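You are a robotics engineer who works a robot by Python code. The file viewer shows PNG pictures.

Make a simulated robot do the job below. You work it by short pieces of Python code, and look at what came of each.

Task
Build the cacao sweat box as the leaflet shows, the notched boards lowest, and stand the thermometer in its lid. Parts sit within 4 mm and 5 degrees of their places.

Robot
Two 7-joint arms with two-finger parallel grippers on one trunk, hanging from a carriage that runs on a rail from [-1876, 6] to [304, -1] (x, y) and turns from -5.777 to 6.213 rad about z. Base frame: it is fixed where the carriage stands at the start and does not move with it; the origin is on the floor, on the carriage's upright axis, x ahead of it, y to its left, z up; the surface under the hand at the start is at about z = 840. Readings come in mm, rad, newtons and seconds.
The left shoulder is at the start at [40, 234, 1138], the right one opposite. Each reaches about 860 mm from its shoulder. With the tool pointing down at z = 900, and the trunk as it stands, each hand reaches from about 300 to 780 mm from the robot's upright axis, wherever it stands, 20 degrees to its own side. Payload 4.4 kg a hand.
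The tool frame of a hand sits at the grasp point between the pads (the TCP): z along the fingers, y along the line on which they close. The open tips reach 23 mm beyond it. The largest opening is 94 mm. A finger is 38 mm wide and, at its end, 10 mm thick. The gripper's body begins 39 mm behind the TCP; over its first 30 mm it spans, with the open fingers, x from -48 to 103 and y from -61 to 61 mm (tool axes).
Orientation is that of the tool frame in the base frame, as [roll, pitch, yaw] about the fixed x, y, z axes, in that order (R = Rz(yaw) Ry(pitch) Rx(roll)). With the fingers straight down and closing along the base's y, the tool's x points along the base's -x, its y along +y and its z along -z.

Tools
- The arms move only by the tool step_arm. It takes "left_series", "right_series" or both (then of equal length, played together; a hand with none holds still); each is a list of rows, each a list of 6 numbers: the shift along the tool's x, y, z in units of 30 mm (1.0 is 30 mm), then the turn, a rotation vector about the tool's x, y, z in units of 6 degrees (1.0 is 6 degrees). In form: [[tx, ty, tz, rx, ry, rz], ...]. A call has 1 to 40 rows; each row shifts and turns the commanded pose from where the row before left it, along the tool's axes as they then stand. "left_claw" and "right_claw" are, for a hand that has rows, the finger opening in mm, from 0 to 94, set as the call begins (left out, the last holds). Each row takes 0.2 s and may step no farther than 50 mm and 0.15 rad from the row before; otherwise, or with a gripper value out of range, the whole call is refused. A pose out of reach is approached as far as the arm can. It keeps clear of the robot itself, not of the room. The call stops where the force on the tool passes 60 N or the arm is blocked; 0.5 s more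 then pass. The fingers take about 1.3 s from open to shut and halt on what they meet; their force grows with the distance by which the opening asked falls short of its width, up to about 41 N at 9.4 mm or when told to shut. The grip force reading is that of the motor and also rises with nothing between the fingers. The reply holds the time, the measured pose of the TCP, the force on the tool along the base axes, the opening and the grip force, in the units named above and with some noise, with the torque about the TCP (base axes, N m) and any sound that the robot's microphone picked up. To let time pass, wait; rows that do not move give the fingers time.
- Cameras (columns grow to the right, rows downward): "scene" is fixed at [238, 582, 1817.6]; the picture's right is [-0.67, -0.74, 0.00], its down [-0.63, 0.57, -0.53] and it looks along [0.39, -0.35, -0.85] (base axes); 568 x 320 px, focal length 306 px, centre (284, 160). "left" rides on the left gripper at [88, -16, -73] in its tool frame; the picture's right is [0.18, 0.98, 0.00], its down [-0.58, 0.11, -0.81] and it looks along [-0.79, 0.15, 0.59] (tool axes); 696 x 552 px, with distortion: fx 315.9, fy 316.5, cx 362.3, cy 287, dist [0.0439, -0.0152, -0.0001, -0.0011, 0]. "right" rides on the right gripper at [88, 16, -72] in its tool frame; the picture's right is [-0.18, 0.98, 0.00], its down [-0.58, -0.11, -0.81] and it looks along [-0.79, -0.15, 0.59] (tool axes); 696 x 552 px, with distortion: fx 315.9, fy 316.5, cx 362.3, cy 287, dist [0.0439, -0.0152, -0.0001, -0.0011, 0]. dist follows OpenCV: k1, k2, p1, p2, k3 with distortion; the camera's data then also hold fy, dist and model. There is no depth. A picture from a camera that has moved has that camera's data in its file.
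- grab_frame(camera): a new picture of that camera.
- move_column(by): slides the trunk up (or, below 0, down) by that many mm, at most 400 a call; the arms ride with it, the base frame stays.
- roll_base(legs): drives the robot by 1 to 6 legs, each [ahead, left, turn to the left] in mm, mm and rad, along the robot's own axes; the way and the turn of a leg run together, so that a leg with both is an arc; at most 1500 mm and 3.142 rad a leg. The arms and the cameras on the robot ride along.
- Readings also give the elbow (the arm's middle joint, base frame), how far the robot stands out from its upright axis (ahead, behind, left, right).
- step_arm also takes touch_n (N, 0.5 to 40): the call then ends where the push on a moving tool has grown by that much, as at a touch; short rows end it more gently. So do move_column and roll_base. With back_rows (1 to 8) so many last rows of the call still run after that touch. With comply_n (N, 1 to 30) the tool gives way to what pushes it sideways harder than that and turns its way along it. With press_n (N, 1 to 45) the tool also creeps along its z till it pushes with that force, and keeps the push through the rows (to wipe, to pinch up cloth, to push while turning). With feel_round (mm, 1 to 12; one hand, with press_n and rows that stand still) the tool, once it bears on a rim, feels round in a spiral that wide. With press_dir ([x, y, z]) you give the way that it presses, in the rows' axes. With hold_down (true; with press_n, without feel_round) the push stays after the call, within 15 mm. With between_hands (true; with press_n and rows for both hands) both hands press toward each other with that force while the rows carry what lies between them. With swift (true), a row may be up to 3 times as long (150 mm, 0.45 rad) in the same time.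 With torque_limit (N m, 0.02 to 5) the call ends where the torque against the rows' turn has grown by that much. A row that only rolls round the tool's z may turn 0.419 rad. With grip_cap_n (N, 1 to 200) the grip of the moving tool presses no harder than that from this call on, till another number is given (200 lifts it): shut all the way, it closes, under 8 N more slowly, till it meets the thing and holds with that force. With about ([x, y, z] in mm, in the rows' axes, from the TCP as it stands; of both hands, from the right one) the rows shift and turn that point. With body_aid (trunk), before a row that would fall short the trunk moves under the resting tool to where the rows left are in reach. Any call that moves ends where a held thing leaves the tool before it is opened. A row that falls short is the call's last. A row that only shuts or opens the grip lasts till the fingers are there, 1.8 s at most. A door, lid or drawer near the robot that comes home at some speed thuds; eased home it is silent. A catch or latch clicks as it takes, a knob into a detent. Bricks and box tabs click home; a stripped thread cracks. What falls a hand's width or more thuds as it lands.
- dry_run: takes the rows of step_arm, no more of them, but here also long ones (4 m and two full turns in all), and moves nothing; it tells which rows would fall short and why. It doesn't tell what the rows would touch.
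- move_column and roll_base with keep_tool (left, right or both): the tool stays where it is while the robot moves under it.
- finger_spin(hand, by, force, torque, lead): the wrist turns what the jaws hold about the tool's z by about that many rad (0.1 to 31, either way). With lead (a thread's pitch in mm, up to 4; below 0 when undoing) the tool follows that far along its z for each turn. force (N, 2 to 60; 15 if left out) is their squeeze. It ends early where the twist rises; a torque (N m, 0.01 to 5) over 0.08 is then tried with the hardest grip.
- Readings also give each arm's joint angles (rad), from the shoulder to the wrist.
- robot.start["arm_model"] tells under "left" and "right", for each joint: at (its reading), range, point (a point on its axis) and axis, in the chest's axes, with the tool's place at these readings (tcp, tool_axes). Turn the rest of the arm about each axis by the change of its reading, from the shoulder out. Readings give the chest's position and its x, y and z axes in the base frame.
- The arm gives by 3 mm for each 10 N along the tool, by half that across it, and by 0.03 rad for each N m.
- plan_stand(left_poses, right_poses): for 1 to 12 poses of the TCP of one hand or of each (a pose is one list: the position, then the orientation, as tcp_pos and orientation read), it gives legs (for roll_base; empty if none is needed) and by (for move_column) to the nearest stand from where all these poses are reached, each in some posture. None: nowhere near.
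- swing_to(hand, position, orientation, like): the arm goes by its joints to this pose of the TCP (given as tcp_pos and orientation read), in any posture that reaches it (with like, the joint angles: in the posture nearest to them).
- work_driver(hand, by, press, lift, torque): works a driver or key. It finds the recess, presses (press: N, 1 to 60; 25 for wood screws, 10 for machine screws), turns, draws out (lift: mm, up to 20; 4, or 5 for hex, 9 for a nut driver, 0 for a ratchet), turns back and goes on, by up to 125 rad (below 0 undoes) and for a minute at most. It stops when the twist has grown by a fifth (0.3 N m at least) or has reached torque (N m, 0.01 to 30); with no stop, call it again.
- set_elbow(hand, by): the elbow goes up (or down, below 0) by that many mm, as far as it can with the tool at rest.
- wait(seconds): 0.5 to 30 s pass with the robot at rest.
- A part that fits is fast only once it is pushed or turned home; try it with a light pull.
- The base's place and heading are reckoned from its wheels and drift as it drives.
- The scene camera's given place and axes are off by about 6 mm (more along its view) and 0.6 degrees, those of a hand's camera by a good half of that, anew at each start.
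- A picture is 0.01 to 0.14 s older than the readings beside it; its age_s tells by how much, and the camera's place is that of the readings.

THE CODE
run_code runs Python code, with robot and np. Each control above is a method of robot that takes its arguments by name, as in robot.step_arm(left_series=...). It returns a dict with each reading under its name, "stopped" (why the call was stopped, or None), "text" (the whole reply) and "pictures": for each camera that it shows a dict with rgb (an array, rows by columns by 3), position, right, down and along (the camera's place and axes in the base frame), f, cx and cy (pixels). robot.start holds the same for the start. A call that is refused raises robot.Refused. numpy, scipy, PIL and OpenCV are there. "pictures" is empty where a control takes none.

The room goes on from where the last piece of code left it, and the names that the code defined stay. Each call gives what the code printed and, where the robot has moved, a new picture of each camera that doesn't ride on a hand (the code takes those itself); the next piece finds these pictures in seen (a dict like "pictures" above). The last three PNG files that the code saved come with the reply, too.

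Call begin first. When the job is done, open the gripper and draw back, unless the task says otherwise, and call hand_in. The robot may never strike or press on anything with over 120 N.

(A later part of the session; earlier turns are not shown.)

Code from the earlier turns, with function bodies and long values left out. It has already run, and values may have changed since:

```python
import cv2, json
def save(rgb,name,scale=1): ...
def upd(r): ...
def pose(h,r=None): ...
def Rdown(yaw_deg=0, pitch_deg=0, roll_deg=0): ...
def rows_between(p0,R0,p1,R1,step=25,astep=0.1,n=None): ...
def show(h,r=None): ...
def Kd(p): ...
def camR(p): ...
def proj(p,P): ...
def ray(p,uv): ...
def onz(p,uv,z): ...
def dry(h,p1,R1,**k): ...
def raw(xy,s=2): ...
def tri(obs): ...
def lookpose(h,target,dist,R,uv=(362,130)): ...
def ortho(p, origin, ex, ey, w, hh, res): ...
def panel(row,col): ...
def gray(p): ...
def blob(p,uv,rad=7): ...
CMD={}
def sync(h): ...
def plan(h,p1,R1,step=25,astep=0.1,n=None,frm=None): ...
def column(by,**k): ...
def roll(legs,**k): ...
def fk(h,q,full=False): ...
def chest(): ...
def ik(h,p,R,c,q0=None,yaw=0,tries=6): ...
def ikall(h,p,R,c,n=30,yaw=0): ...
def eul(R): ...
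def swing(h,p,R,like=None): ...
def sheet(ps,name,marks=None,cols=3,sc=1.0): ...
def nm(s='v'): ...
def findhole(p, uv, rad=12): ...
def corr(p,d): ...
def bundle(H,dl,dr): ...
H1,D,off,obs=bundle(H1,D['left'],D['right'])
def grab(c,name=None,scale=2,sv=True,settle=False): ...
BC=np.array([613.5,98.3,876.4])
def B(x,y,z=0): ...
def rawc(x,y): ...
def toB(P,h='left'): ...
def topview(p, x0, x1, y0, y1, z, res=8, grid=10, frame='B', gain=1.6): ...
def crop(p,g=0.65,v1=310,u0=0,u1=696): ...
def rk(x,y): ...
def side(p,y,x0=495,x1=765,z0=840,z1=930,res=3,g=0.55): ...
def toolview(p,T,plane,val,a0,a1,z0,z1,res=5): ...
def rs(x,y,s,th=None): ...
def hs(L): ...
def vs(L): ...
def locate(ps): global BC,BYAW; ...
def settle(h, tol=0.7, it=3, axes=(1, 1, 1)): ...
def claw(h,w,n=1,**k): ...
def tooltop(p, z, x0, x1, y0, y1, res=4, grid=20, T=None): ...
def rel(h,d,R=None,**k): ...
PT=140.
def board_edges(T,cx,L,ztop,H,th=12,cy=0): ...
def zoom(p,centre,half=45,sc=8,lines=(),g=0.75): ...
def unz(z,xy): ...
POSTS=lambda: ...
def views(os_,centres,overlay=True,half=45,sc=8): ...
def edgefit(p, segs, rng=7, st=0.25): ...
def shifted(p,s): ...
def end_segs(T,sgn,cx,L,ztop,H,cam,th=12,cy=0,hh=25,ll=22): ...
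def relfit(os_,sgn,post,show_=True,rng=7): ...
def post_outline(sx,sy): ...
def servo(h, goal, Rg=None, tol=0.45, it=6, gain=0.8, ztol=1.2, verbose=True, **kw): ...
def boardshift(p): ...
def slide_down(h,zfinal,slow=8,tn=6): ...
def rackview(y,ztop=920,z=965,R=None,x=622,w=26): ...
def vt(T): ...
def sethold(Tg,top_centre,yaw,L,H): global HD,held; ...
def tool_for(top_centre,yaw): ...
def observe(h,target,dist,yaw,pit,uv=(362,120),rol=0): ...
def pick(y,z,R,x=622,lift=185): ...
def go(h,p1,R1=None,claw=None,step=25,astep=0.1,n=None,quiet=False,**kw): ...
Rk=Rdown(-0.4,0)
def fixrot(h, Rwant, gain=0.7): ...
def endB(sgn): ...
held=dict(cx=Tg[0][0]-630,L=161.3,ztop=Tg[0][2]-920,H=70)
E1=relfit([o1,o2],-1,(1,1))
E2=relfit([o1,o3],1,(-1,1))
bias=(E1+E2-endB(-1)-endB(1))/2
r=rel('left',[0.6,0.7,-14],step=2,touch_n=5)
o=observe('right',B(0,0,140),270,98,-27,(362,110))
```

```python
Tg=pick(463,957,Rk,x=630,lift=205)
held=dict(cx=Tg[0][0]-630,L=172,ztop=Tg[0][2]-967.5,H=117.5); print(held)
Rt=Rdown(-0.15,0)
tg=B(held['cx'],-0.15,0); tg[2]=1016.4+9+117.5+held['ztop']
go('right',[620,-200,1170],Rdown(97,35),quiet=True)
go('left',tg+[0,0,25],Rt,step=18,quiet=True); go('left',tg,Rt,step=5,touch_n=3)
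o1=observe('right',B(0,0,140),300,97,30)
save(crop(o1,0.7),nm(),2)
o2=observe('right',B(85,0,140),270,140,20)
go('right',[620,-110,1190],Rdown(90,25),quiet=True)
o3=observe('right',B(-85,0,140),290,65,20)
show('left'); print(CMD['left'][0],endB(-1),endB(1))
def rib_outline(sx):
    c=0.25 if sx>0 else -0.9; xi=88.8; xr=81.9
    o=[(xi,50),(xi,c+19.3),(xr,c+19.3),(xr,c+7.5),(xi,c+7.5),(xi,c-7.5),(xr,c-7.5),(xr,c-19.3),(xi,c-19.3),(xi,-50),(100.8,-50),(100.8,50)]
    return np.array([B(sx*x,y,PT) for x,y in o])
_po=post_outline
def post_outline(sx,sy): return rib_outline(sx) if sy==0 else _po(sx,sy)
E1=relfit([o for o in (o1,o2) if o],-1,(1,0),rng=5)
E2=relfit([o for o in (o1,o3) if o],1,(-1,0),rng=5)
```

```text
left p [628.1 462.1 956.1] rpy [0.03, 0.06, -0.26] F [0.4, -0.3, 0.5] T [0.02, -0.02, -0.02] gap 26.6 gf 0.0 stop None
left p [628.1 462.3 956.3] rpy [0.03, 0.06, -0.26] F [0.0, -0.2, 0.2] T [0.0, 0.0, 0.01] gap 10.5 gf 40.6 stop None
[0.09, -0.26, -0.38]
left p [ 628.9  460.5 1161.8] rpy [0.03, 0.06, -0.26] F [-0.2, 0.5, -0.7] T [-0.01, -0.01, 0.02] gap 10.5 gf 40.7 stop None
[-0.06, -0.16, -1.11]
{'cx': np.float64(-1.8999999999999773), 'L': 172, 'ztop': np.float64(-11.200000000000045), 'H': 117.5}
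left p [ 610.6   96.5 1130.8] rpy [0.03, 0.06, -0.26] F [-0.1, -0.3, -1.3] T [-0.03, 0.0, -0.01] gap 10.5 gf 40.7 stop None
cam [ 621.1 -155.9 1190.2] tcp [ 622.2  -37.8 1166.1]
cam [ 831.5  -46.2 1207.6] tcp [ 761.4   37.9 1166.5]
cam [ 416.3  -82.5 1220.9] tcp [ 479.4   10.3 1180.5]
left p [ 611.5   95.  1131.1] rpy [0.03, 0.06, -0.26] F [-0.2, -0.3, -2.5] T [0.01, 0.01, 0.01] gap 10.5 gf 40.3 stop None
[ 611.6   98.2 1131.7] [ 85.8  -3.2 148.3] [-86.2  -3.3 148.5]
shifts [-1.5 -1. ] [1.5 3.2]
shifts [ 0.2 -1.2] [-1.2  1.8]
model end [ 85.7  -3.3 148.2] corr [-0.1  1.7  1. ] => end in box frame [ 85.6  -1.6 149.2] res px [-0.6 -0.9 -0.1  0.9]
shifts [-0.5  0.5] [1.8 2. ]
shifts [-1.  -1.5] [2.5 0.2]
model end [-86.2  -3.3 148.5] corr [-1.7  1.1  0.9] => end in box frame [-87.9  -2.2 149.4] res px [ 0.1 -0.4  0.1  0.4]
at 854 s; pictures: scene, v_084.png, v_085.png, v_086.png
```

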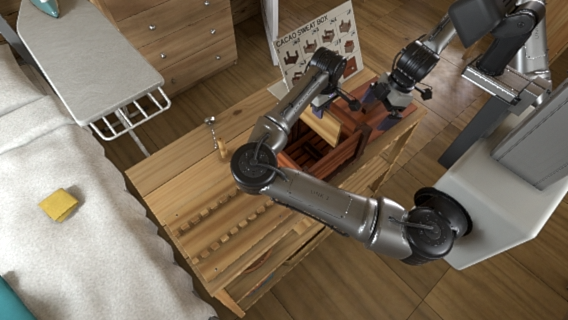

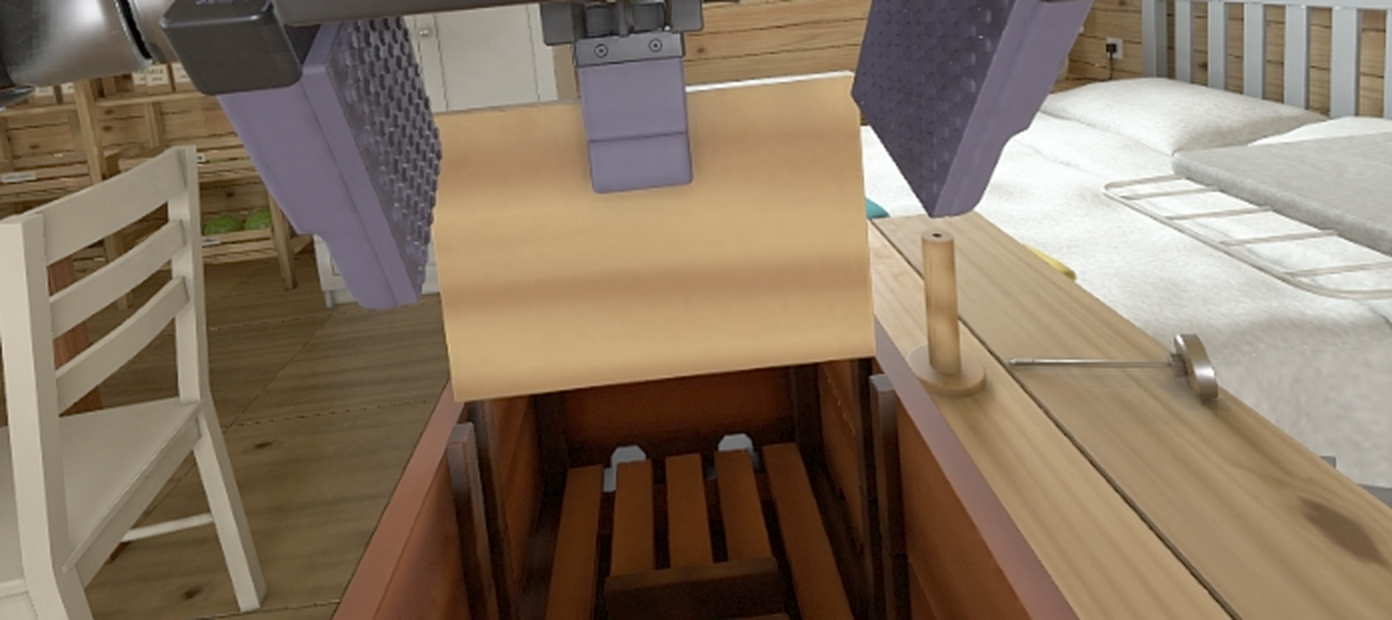

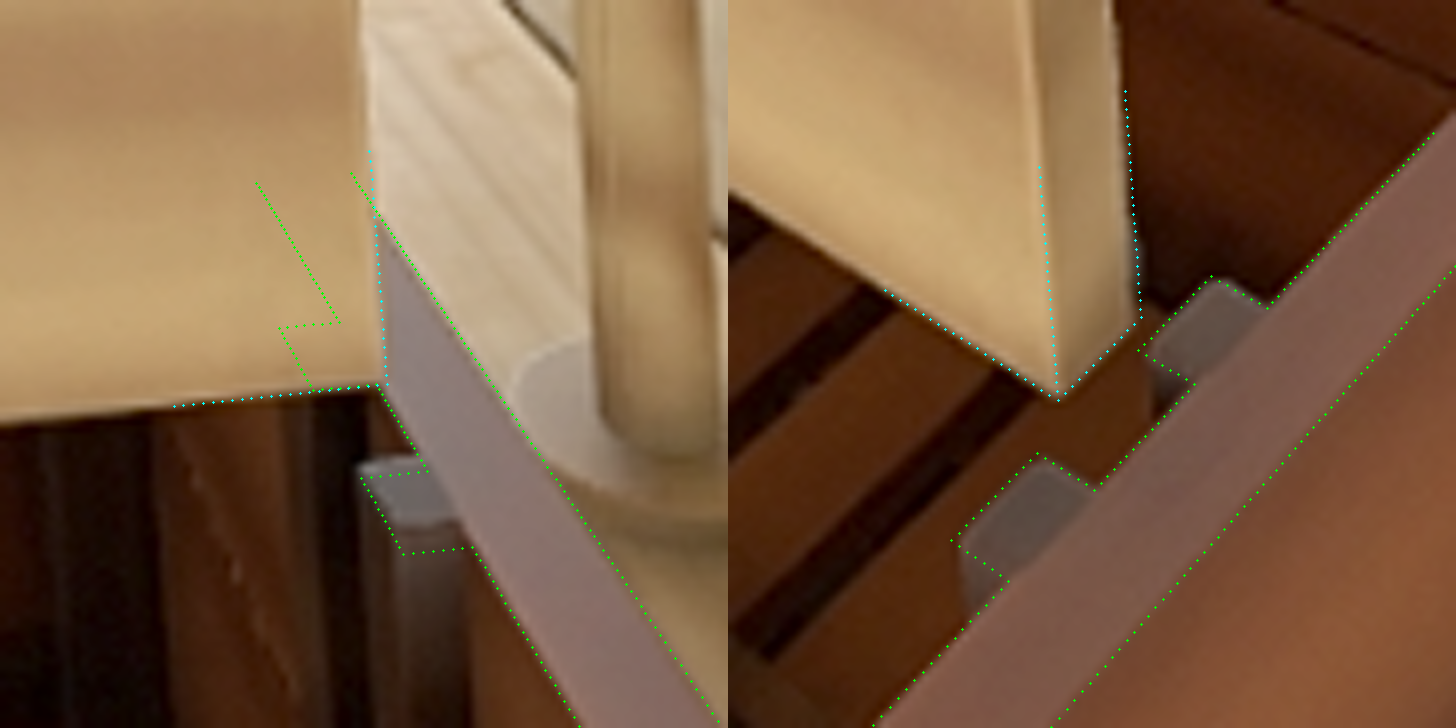

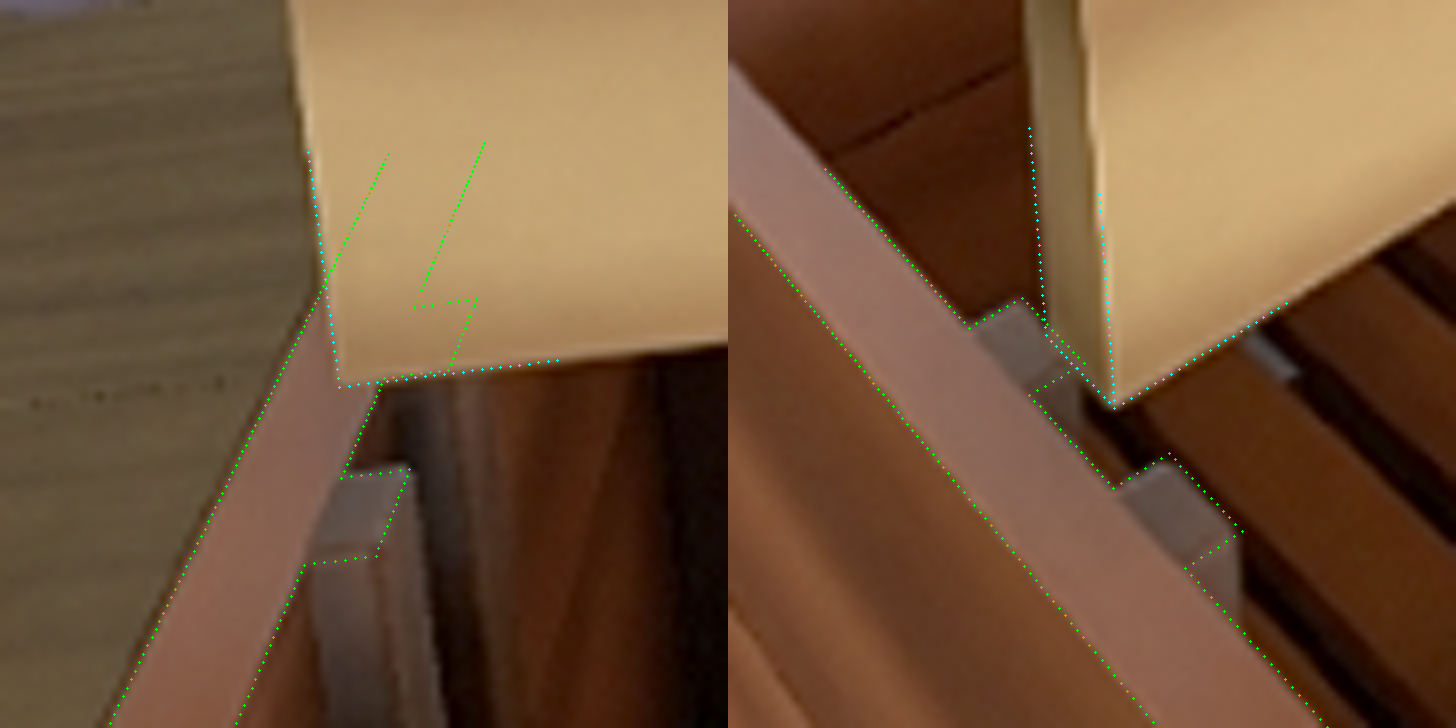

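```python
held['L']=173.5
bias=(E1+E2-endB(-1)-endB(1))/2+[0,-0.4,0]; print(bias)
o1=observe('right',B(0,0,130),330,97,30)
r=rel('left',[1.4,0.2,-4],step=2,touch_n=2.5); print(endB(-1)+bias,endB(1)+bias)
r=rel('left',[0,0,-24],step=2,touch_n=3)
r=upd(robot.wait(seconds=0.5)); print(r['left_mean force'],endB(-1)+bias,endB(1)+bias)
save(crop(grab('right'),0.7),nm(),1.6)
```

```text
[-1.   0.9  0.9]
cam [ 620.1 -181.2 1197.7] tcp [ 622.8  -62.5 1173.1]
left p [ 612.7   95.4 1125.9] rpy [0.03, 0.06, -0.26] F [0.6, 0.5, -0.2] T [0.0, 0.0, -0.02] gap 10.5 gf 41.2 stop None
[ 86.8  -1.9 144. ] [-86.7  -1.9 144.2]
left p [ 613.3   98.1 1103.9] rpy [0.03, 0.06, -0.26] F [0.4, 0.5, -1.6] T [0.0, -0.01, 0.01] gap 10.5 gf 41.2 stop None
[0.52, 0.17, -1.07] [ 87.3   0.8 121.7] [-86.2   0.8 121.9]
at 861 s; pictures: scene, v_087.png
```

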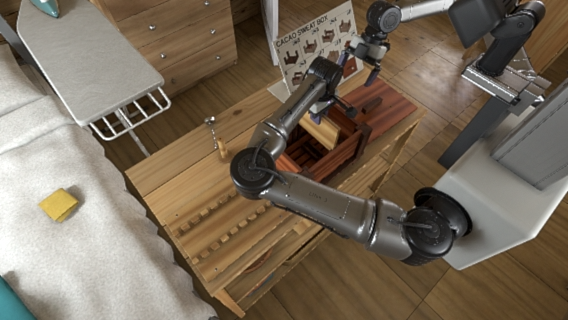

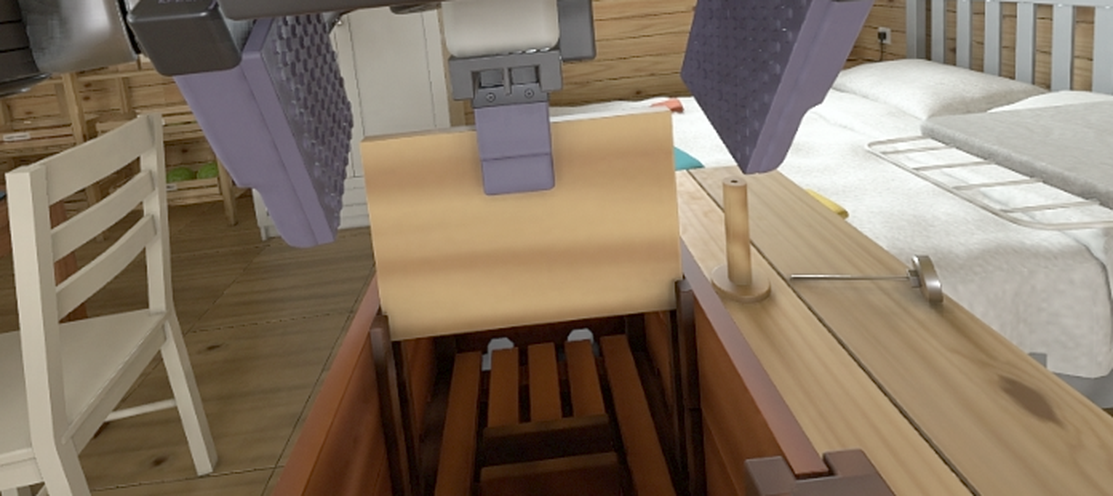

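```python
r=rel('left',[-0.3,-0.4,-40],step=4,touch_n=5); print(endB(-1)+bias,endB(1)+bias)
if not r['stopped']:
    r=rel('left',[0,0,-48],step=3,touch_n=4); print(endB(-1)+bias,endB(1)+bias)
if not r['stopped']:
    ok=slide_down('left',1000); print(endB(-1)+bias,endB(1)+bias)
save(crop(grab('right'),0.7),nm(),1.6)
```

```text
left p [ 613.5   97.7 1063.4] rpy [0.03, 0.06, -0.26] F [0.0, -0.2, -0.7] T [0.0, 0.0, 0.02] gap 10.5 gf 41.5 stop None
[87.6  0.4 81.5] [-85.9   0.4  81.7]
left p [ 614.3   97.9 1014.2] rpy [0.03, 0.06, -0.26] F [-0.4, -0.1, -1.7] T [-0.03, 0.01, 0.0] gap 10.5 gf 41.0 stop None
[88.4  0.6 32.3] [-85.1   0.6  32.5]
left p [ 612.6   97.  1008. ] rpy [0.03, 0.06, -0.26] F [0.3, 0.6, -1.4] T [0.0, 0.02, 0.0] gap 10.5 gf 40.8 stop None
** touch
left p [ 613.8   98.4 1001.6] rpy [0.03, 0.06, -0.26] F [0.2, 0.5, 0.6] T [-0.02, 0.0, 0.0] gap 10.5 gf 41.3 stop None
[-0.26, 0.02, -0.23]
[87.9  1.1 19.7] [-85.6   1.1  19.9]
at 871 s; pictures: scene, v_088.png
```

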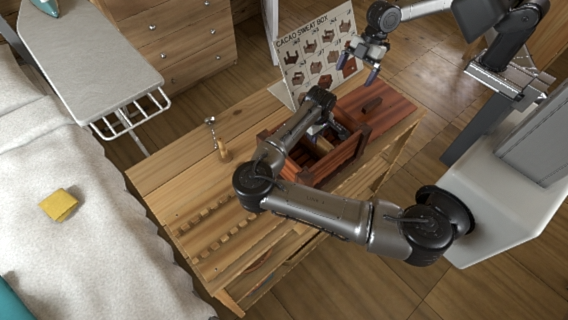

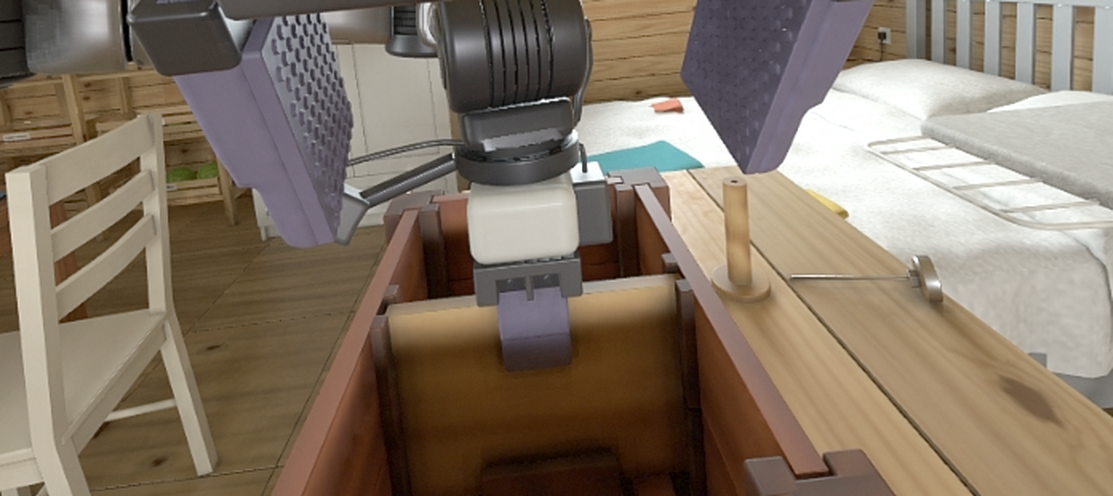

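```python
claw('left',28)
rel('left',[0,0,45],step=6,quiet=True,touch_n=5); rel('left',[0,0,80],quiet=True)
go('left',[630,420,1150],Rdown(0,0),claw=94,quiet=True)
go('right',[613,60,1200],Rdown(90,0),quiet=True)
o=observe('right',B(0,-20,140),330,98,-18,(362,120))
if o: save(topview(o,-130,130,-170,170,140,4,grid=20,gain=1.4),nm())
LID=[]
for yaw,pit,dist in [(98,-20,360),(40,-10,330),(150,-5,330)]:
    o=observe('right',[620,-245,870],dist,yaw,pit,(362,120))
    if o: LID.append(o)
save(vs([crop(o,0.8) for o in LID]),nm(),1.6)
```

```text
left p [ 613.8   98.4 1001.5] rpy [-0.03, 0.06, 0.32] F [0.0, -0.4, 0.6] T [0.01, 0.01, -0.02] gap 28.5 gf 0.0 stop None
cam [ 593.    29.8 1349.5] tcp [ 600.9   93.  1247.4]
cam [ 596.7 -285.7 1237.5] tcp [ 604.4 -225.5 1130. ]
cam [ 535.7 -282.3 1195. ] tcp [ 601.1 -247.4 1101. ]
cam [ 710.7 -330.  1184. ] tcp [ 646.1 -272.  1098.7]
at 893 s; pictures: scene, v_089.png, v_090.png
```

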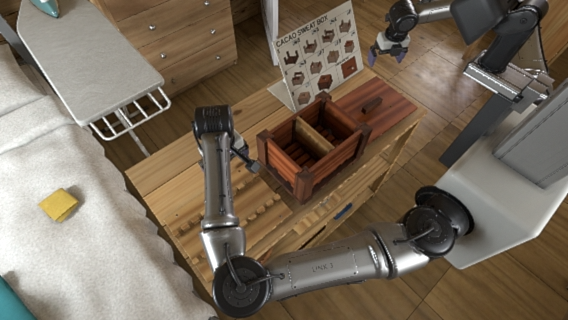

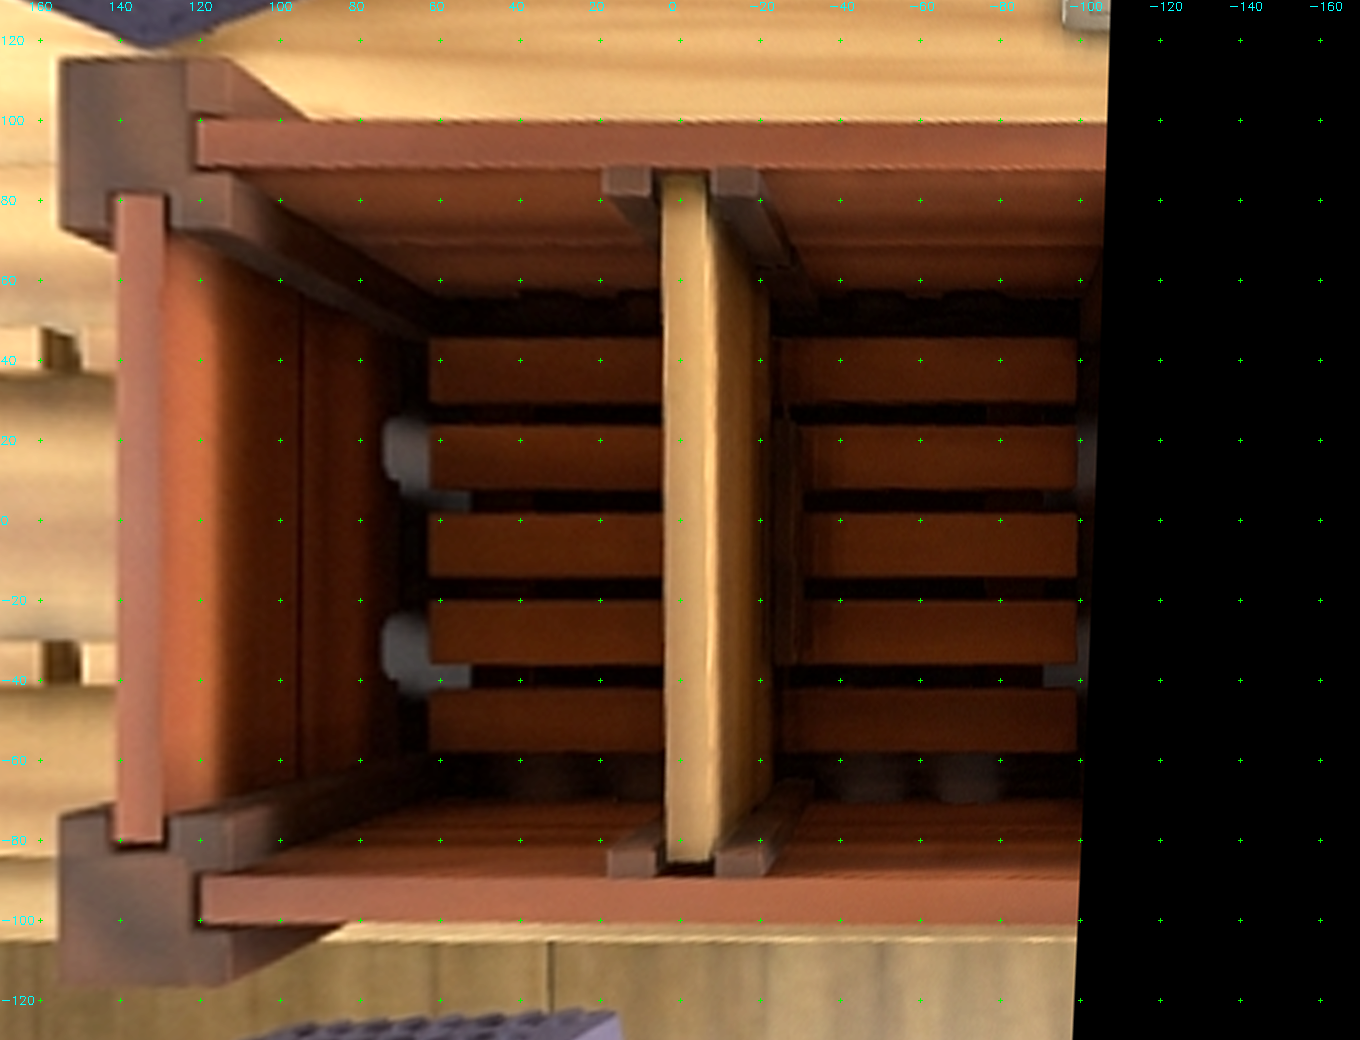

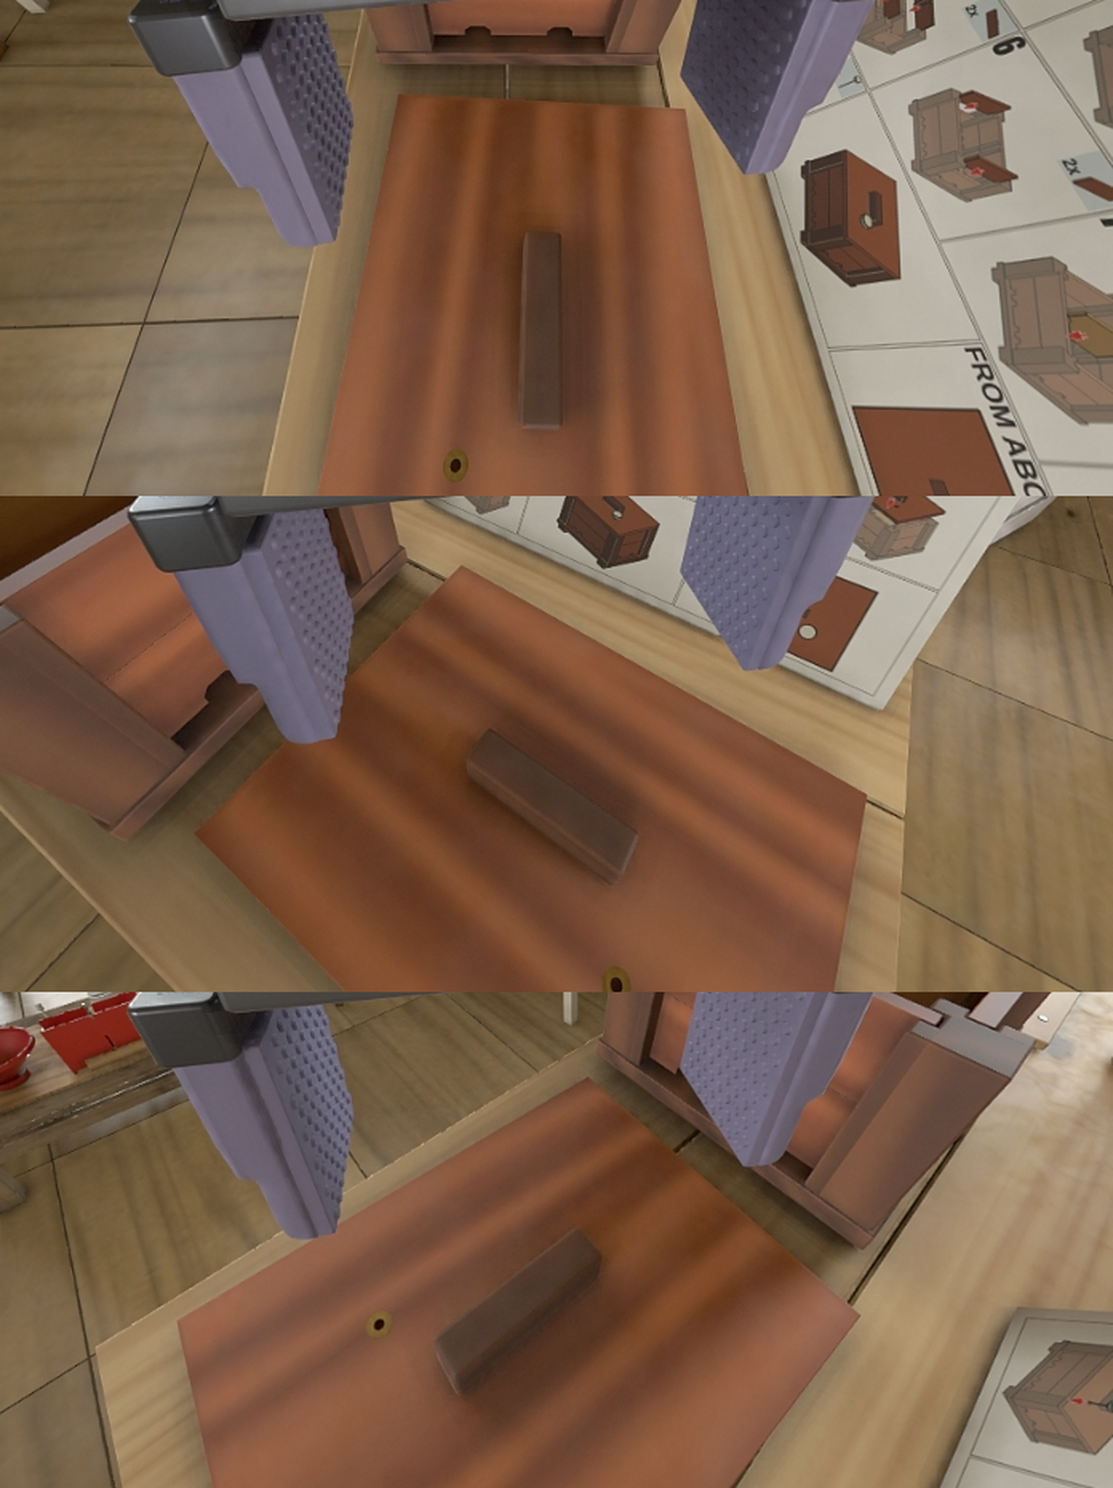

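```python
for n_,o in {'near-left':[(0,399,96),(1,195,833),(2,588,1078)],'far-left':[(0,685,110),(1,462,567),(2,859,1315)],'hole':[(0,455,465),(1,616,985),(2,378,1324)],'hFL':[(0,559,233),(1,490,730),(2,601,1258)],'hNL':[(0,526,233),(1,468,758),(2,578,1230)],'hFR':[(0,560,425),(1,637,833),(2,457,1381)],'hNR':[(0,524,425),(1,618,876),(2,437,1343)]}.items():
    print(n_,tri([(LID[i],rs(x,y,1.6)) for i,x,y in o]))
```

```text
near-left (array([515.6, -91.2, 861. ]), [2.0, 2.0, 0.2])
far-left (array([ 749.7, -106.8,  862.9]), [1.3, 1.2, 0.4])
hole (array([ 573.9, -321.6,  864.7]), [1.0, 1.2, 0.3])
hFL (array([ 637.1, -207.9,  888.7]), [0.1, 0.5, 0.4])
hNL (array([ 616.3, -206.7,  889.4]), [1.5, 1.4, 0.4])
hFR (array([ 631.6, -305.3,  888. ]), [0.8, 0.9, 0.0])
hNR (array([ 610.7, -304.1,  884.8]), [1.9, 1.4, 0.6])
at 893 s; pictures: none, as the robot has not moved
```

```python
ims=[topview(o,480,770,-430,-70,863.5,2.2,frame='W',grid=20,gain=1.3) for o in LID]
hd=[topview(o,595,655,-320,-195,888.5,4.2,frame='W',grid=10,gain=1.6) for o in LID]
save(vs([hs(ims[1:]),hs(hd)]),nm())
```

```text
at 893 s; pictures: v_091.png
```

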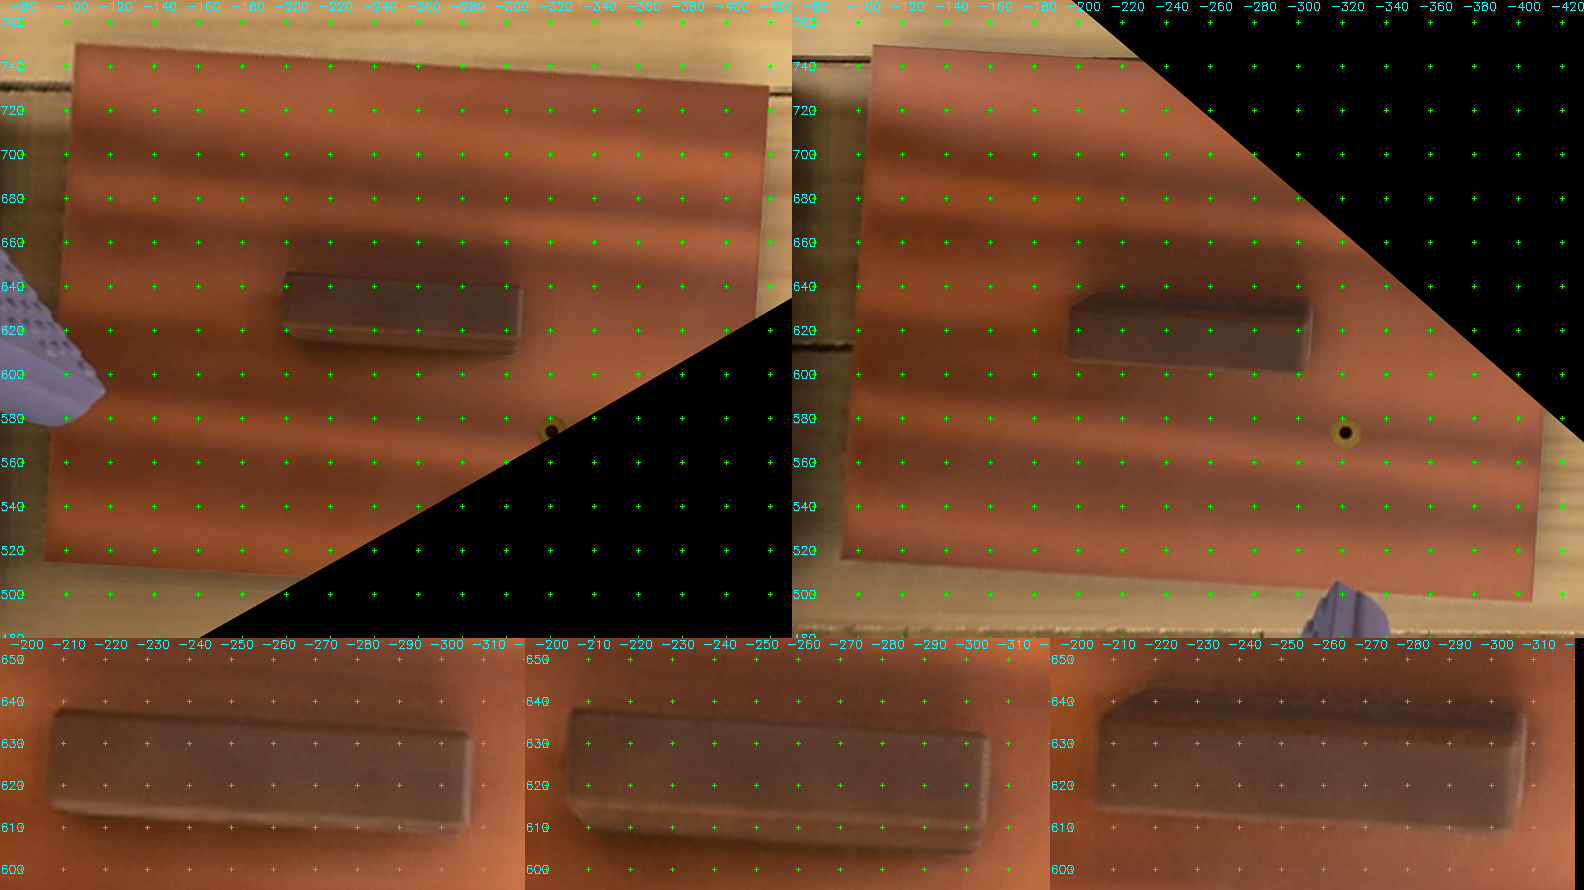

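```python
Rl_=Rdown(86.5,0)
go('right',[623.2,-255.5,1060],Rl_,claw=50,quiet=True)
dry('right',[623.2,-255.5,889],Rl_)
go('right',[623.2,-255.5,935],Rl_,step=10,touch_n=4); upd(robot.wait(seconds=0.5))
p=grab('right'); save(hs([cv2.resize(crop(p,0.8,u0=150,u1=570),None,fx=2,fy=2,interpolation=cv2.INTER_CUBIC),topview(p,590,660,-320,-195,888.5,6,frame='W',grid=10,gain=1.6)]),nm())
```

```text
every row is in reach
right p [ 622.9 -259.3  934.7] rpy [0.15, 0.34, 86.21] F [0.1, 0.9, 0.5] T [-0.01, 0.0, 0.01] gap 50.1 gf 0.1 stop None
at 902 s; pictures: scene, v_092.png
```

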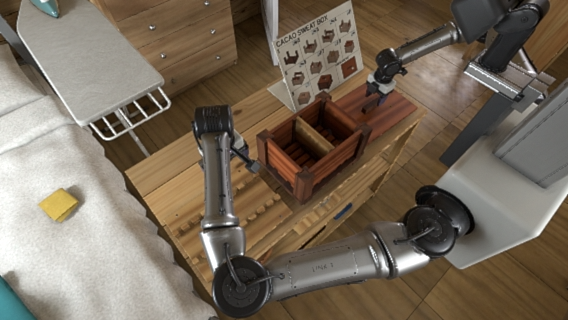

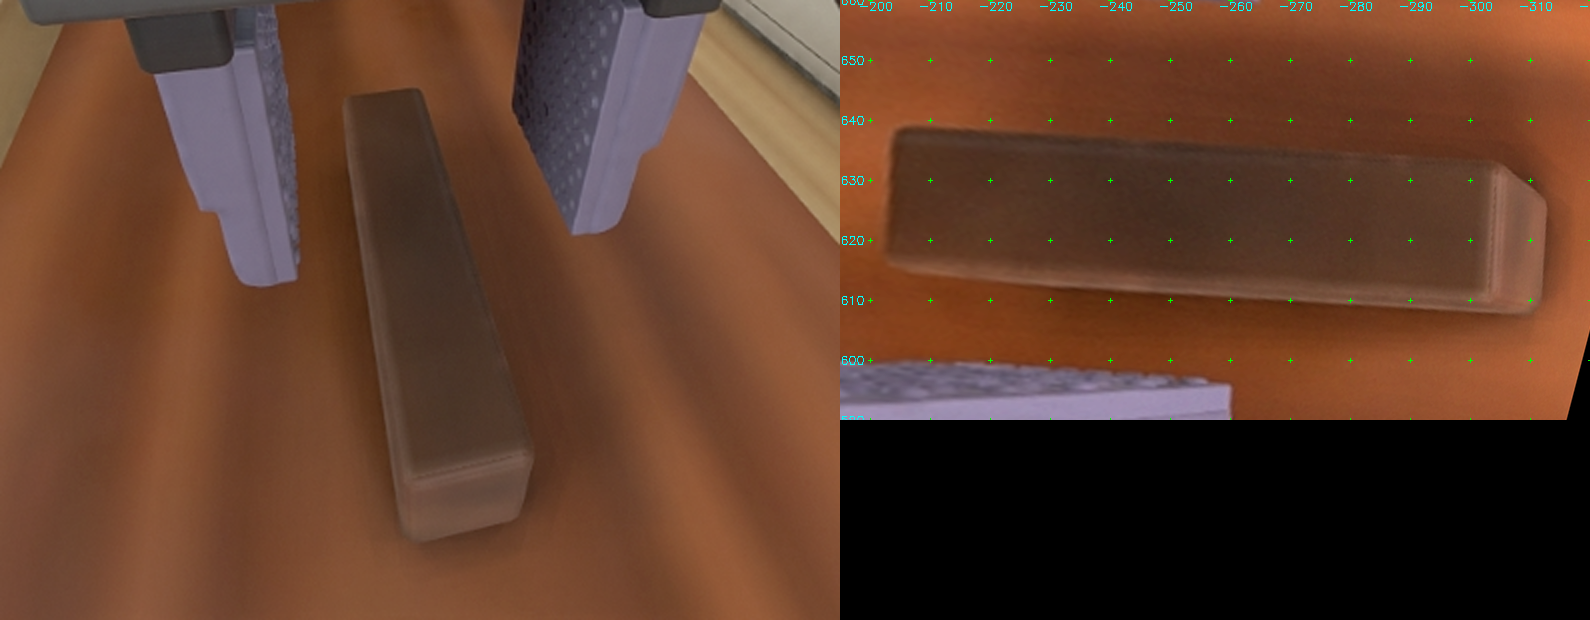

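```python
CMD['right']=(CMD['right'][0]+[0,-2.5,0],CMD['right'][1])
go('right',[623.8,-254.7,890],Rdown(86.6,0),step=4,touch_n=3); upd(robot.wait(seconds=0.5))
claw('right',0,grip_cap_n=200); r=upd(robot.wait(seconds=0.5)); show('right'); TgL=pose('right'); pg=grab('right')
rel('right',[0,0,20],step=4); r=upd(robot.wait(seconds=1)); print(r['right_mean force'],r['right_torque'])
p=grab('right'); save(vs([crop(pg,0.8),crop(p,0.8)]),nm(),1.6)
```

```text
right p [ 622.6 -255.1  890.7] rpy [0.15, 0.34, 86.21] F [-1.4, -0.4, 0.1] T [0.0, -0.02, 0.01] gap 50.1 gf 0.1 stop None
right p [ 622.7 -255.1  890.9] rpy [0.21, 0.17, 86.61] F [-0.5, 0.5, -0.1] T [-0.02, -0.03, -0.07] gap 23.9 gf 41.2 stop None
right p [ 622.7 -255.1  890.9] rpy [0.21, 0.17, 86.61] F [0.5, 0.4, 0.1] T [0.04, -0.01, -0.04] gap 23.8 gf 41.1 stop None
right p [ 623.6 -255.7  912.1] rpy [0.21, 0.06, 86.61] F [0.1, -0.1, -7.0] T [0.01, -0.01, 0.0] gap 23.8 gf 40.9 stop None
[-0.21, 0.37, -6.96] [0.02, -0.01, 0.0]
at 909 s; pictures: scene, v_093.png
```

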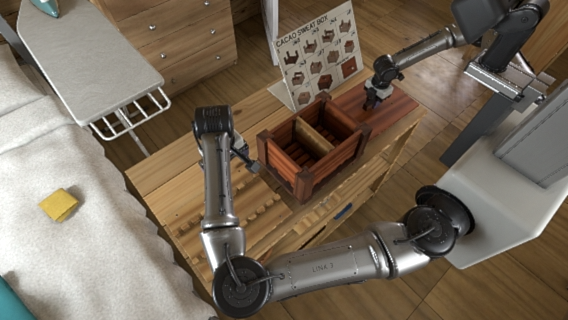

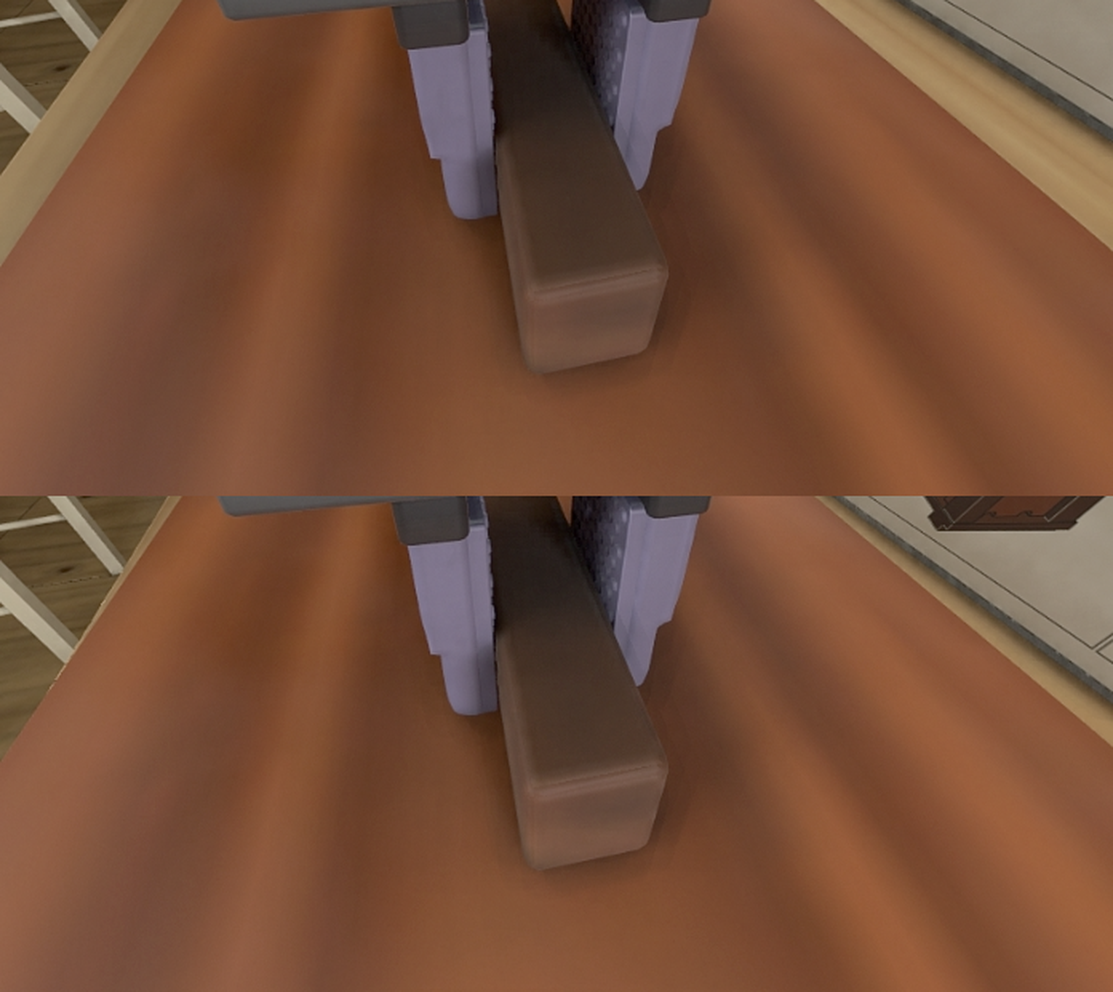

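```python
rel('right',[0,0,195],step=12,quiet=True)
Rlid=Rdown(89.8,0)
tgl=BC+off; tgl[2]=1110
dry('right',tgl,Rlid); go('right',tgl,Rlid,step=12)
HD=(np.zeros(3),np.eye(3))
go('left',[620,470,1150],Rdown(-70,30),quiet=True)
o1=observe('left',B(0,156,165),260,-95,55)
if o1: save(crop(o1,0.55),nm(),2.2)
```

```text
every row is in reach
right p [ 615.6   98.5 1112.6] rpy [0.21, 0.23, 89.64] F [0.2, -0.3, -7.0] T [0.02, -0.02, 0.01] gap 23.8 gf 40.9 stop None
cam [ 612.9  510.8 1087.5] tcp [ 621.8  398.  1113.9]
at 925 s; pictures: scene, v_094.png
```

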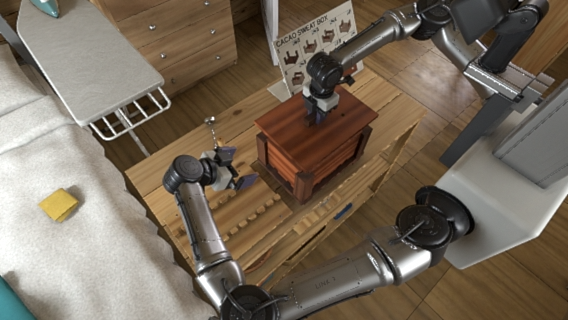

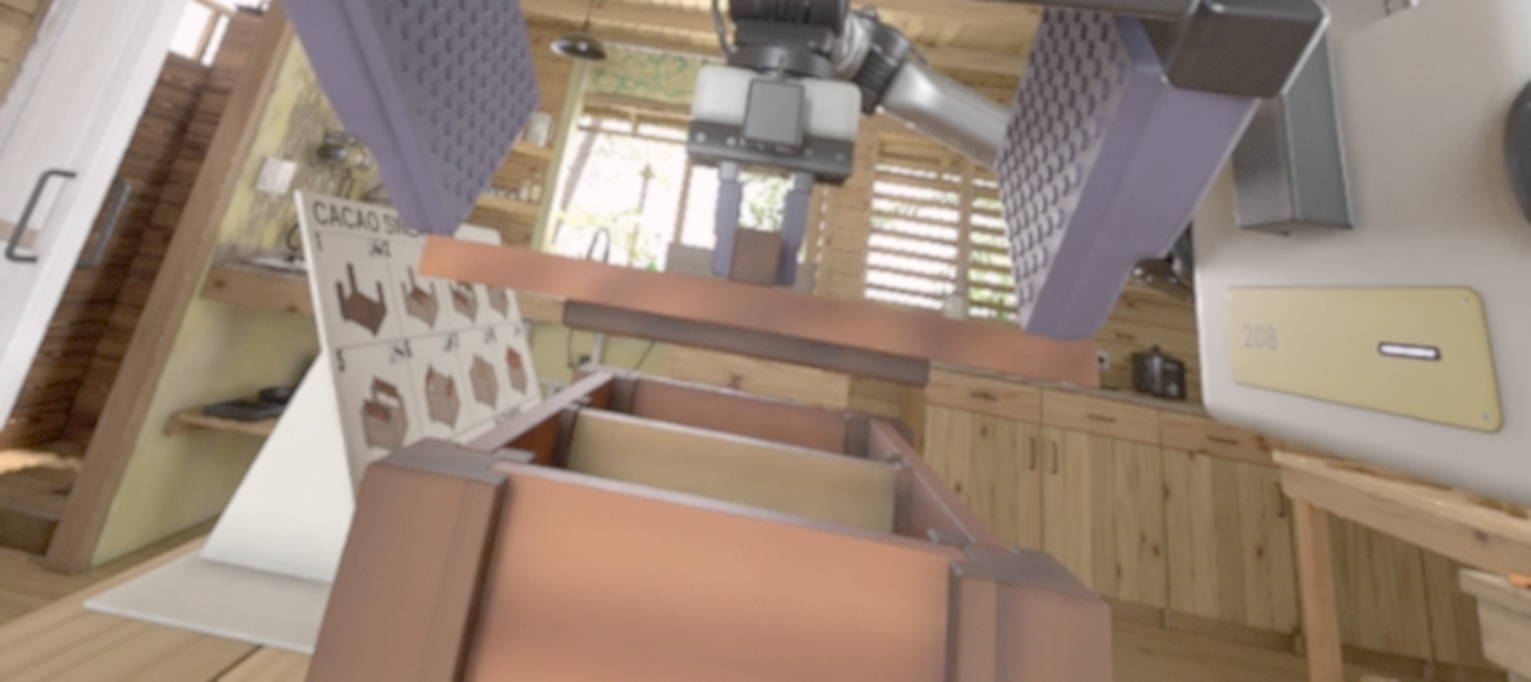

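```python
o0=observe('left',B(0,120,175),290,-95,70)
save(crop(o0,0.55),nm(),2)
rel('right',[0,0,-36],step=4,touch_n=4); upd(robot.wait(seconds=0.5))
lidz=863.5-TgL[0][2]  # lid top relative to TCP
def lid_pts(T=None):
    t,R=T or pose('right'); t=t-off
    return lambda x,y,z: t+R@np.array([-y,-x,-lidz-z])   # lid frame: x far, y left, z up from its top
def lidfit(os_,sx,sy,rng=6):
    A=[];b=[];tiles=[]
    for o in os_:
        P=o['lid']
        cam=toB(o['position'])
        ps=[(B(sx*116.5,sy*155.9,138),B(sx*116.5,sy*155.9,105)),(B(sx*116.5,sy*155.9,140),B(sx*74,sy*155.9,140)),(B(sx*73.3,sy*155.9,138),B(sx*73.3,sy*155.9,110))]
        if cam[0]*sx>125: ps+=[(B(sx*116.5,sy*155.9,140),B(sx*116.5,sy*113,140)),(B(sx*116.5,sy*112.7,138),B(sx*116.5,sy*112.7,110))]
        s1=edgefit(o,ps,rng)
        a_,b_=sx*117.5,sy*157.3
        ls=[(P(a_,b_,0),P(a_,b_,-14)),(P(a_,b_,-14),P(a_-sx*35,b_,-14)),(P(a_,b_,0),P(a_-sx*35,b_,0)),(P(a_,b_,0),P(a_,b_-sy*35,0))]
        if cam[0]*sx>125: ls+=[(P(a_,b_,-14),P(a_,b_-sy*35,-14))]
        s2=edgefit(shifted(o,s1),ls,rng); E=P(a_,b_,-14)
        A.append(np.array([(proj(o,E+d)-proj(o,E))[0] for d in np.eye(3)]).T); b.append(s2)
        im,z=zoom(o,E,55,6,[],0.6)
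        for q,L,col in ((shifted(o,s1),ps,(0,255,0)),(shifted(o,s1+s2),ls,(0,255,255))):
            for u,v in L:
                for x,y in (np.array(z[:2])-proj(q,np.linspace(u,v,int(np.linalg.norm(u-v))+2))+0.5)*6-0.5: cv2.circle(im,(int(round(x)),int(round(y))),1,col,-1)
        tiles.append(im); print(s1,s2)
    A=np.vstack(A);b=np.concatenate(b); d=np.linalg.lstsq(np.vstack([A,np.eye(3)*0.08]),np.r_[b,0,0,0],rcond=None)[0]
    print('model',toB(E),'corr',d,'=>',toB(E+d),'res',A@d-b); save(hs(tiles),nm()); return toB(E+d)
def obsl(*a,**k):
    o=observe('left',*a,**k)
    if o: o['lid']=lid_pts()
    return o
oa=obsl(B(116,156,150),240,-95,42); ob=obsl(B(116,156,150),260,-140,35)
if ob: Cf=lidfit([oa,ob],1,1)
go('left',[620,400,1140],Rdown(-85,35),quiet=True)
oc=obsl(B(-116,156,150),240,-90,42); od=obsl(B(-116,156,150),260,-55,35)
if od: Cn=lidfit([oc,od],-1,1)
show('right')
```

```text
cam [ 613.3  508.  1023.3] tcp [ 623.1  405.6 1081.4]
right p [ 615.8   98.5 1077.6] rpy [0.21, 0.23, 89.64] F [1.0, 0.5, -6.8] T [-0.03, -0.03, 0.0] gap 23.8 gf 41.4 stop None
cam [ 727.9  478.2 1119.7] tcp [ 736.1  359.  1121.7]
[ 811.6  328.4 1143.7] left hand would fall short: row 8 (row 8: joint 6 at its end (1 is at the shoulder); short by 9.0 mm and 0.087 rad; no clear posture reaches the last pose from here; it does with the tool turned by [0.332, -0.401, 0.0] rad about the base axes; with body_aid the robot looks for a place from which the rows are in reach)
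cam [ 477.6  474.1 1120.3] tcp [ 494.9  360.2 1121.7]
[ 430.9  342.4 1143.7] left hand would fall short: row 7 (row 7: joint 4 at its end (1 is at the shoulder); short by 5.0 mm and 0.035 rad; the last pose is in reach with the trunk moved by -50.0 mm; with body_aid the robot looks for a place from which the rows are in reach)
right p [ 615.4   98.5 1077.2] rpy [0.21, 0.23, 89.64] F [1.1, 0.3, -6.5] T [-0.02, -0.01, 0.01] gap 23.8 gf 41.3 stop None
at 936 s; pictures: scene, v_095.png
```

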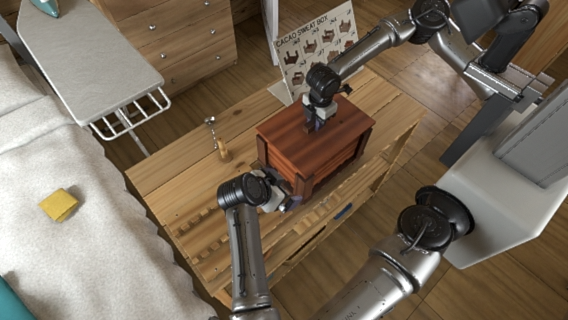

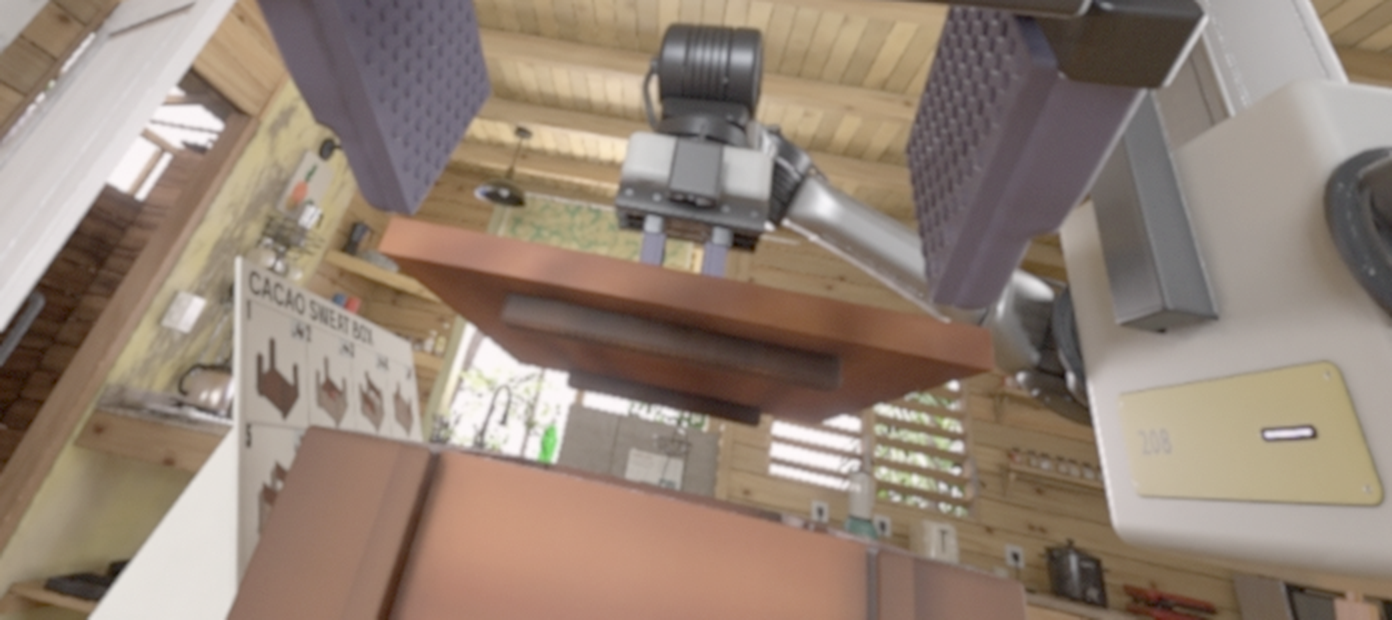

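```python
oe=obsl(B(0,156,150),300,-95,35,uv=(362,95))
Cf=lidfit([oa,oe],1,1); Cn=lidfit([oc,oe],-1,1)
```

```text
cam [ 612.3  503.5 1191. ] tcp [ 621.   390.3 1178.6]
[-0.2 -1.8] [-1.  6.]
[-2.2  1. ] [-2.5  5.5]
model [119.  155.2 157.5] corr [-0.1 -3.1  2.7] => [118.9 152.2 160.2] res [ 0.   0.1 -0.  -0.1]
[-2.5  4.5] [2.5 1.8]
[-0.8  1.5] [1.8 5.2]
model [-116.   155.6  158.3] corr [ 1.4 -1.9  1. ] => [-114.6  153.7  159.3] res [-1.   1.4  1.1 -1.8]
at 938 s; pictures: scene, v_096.png, v_097.png
```

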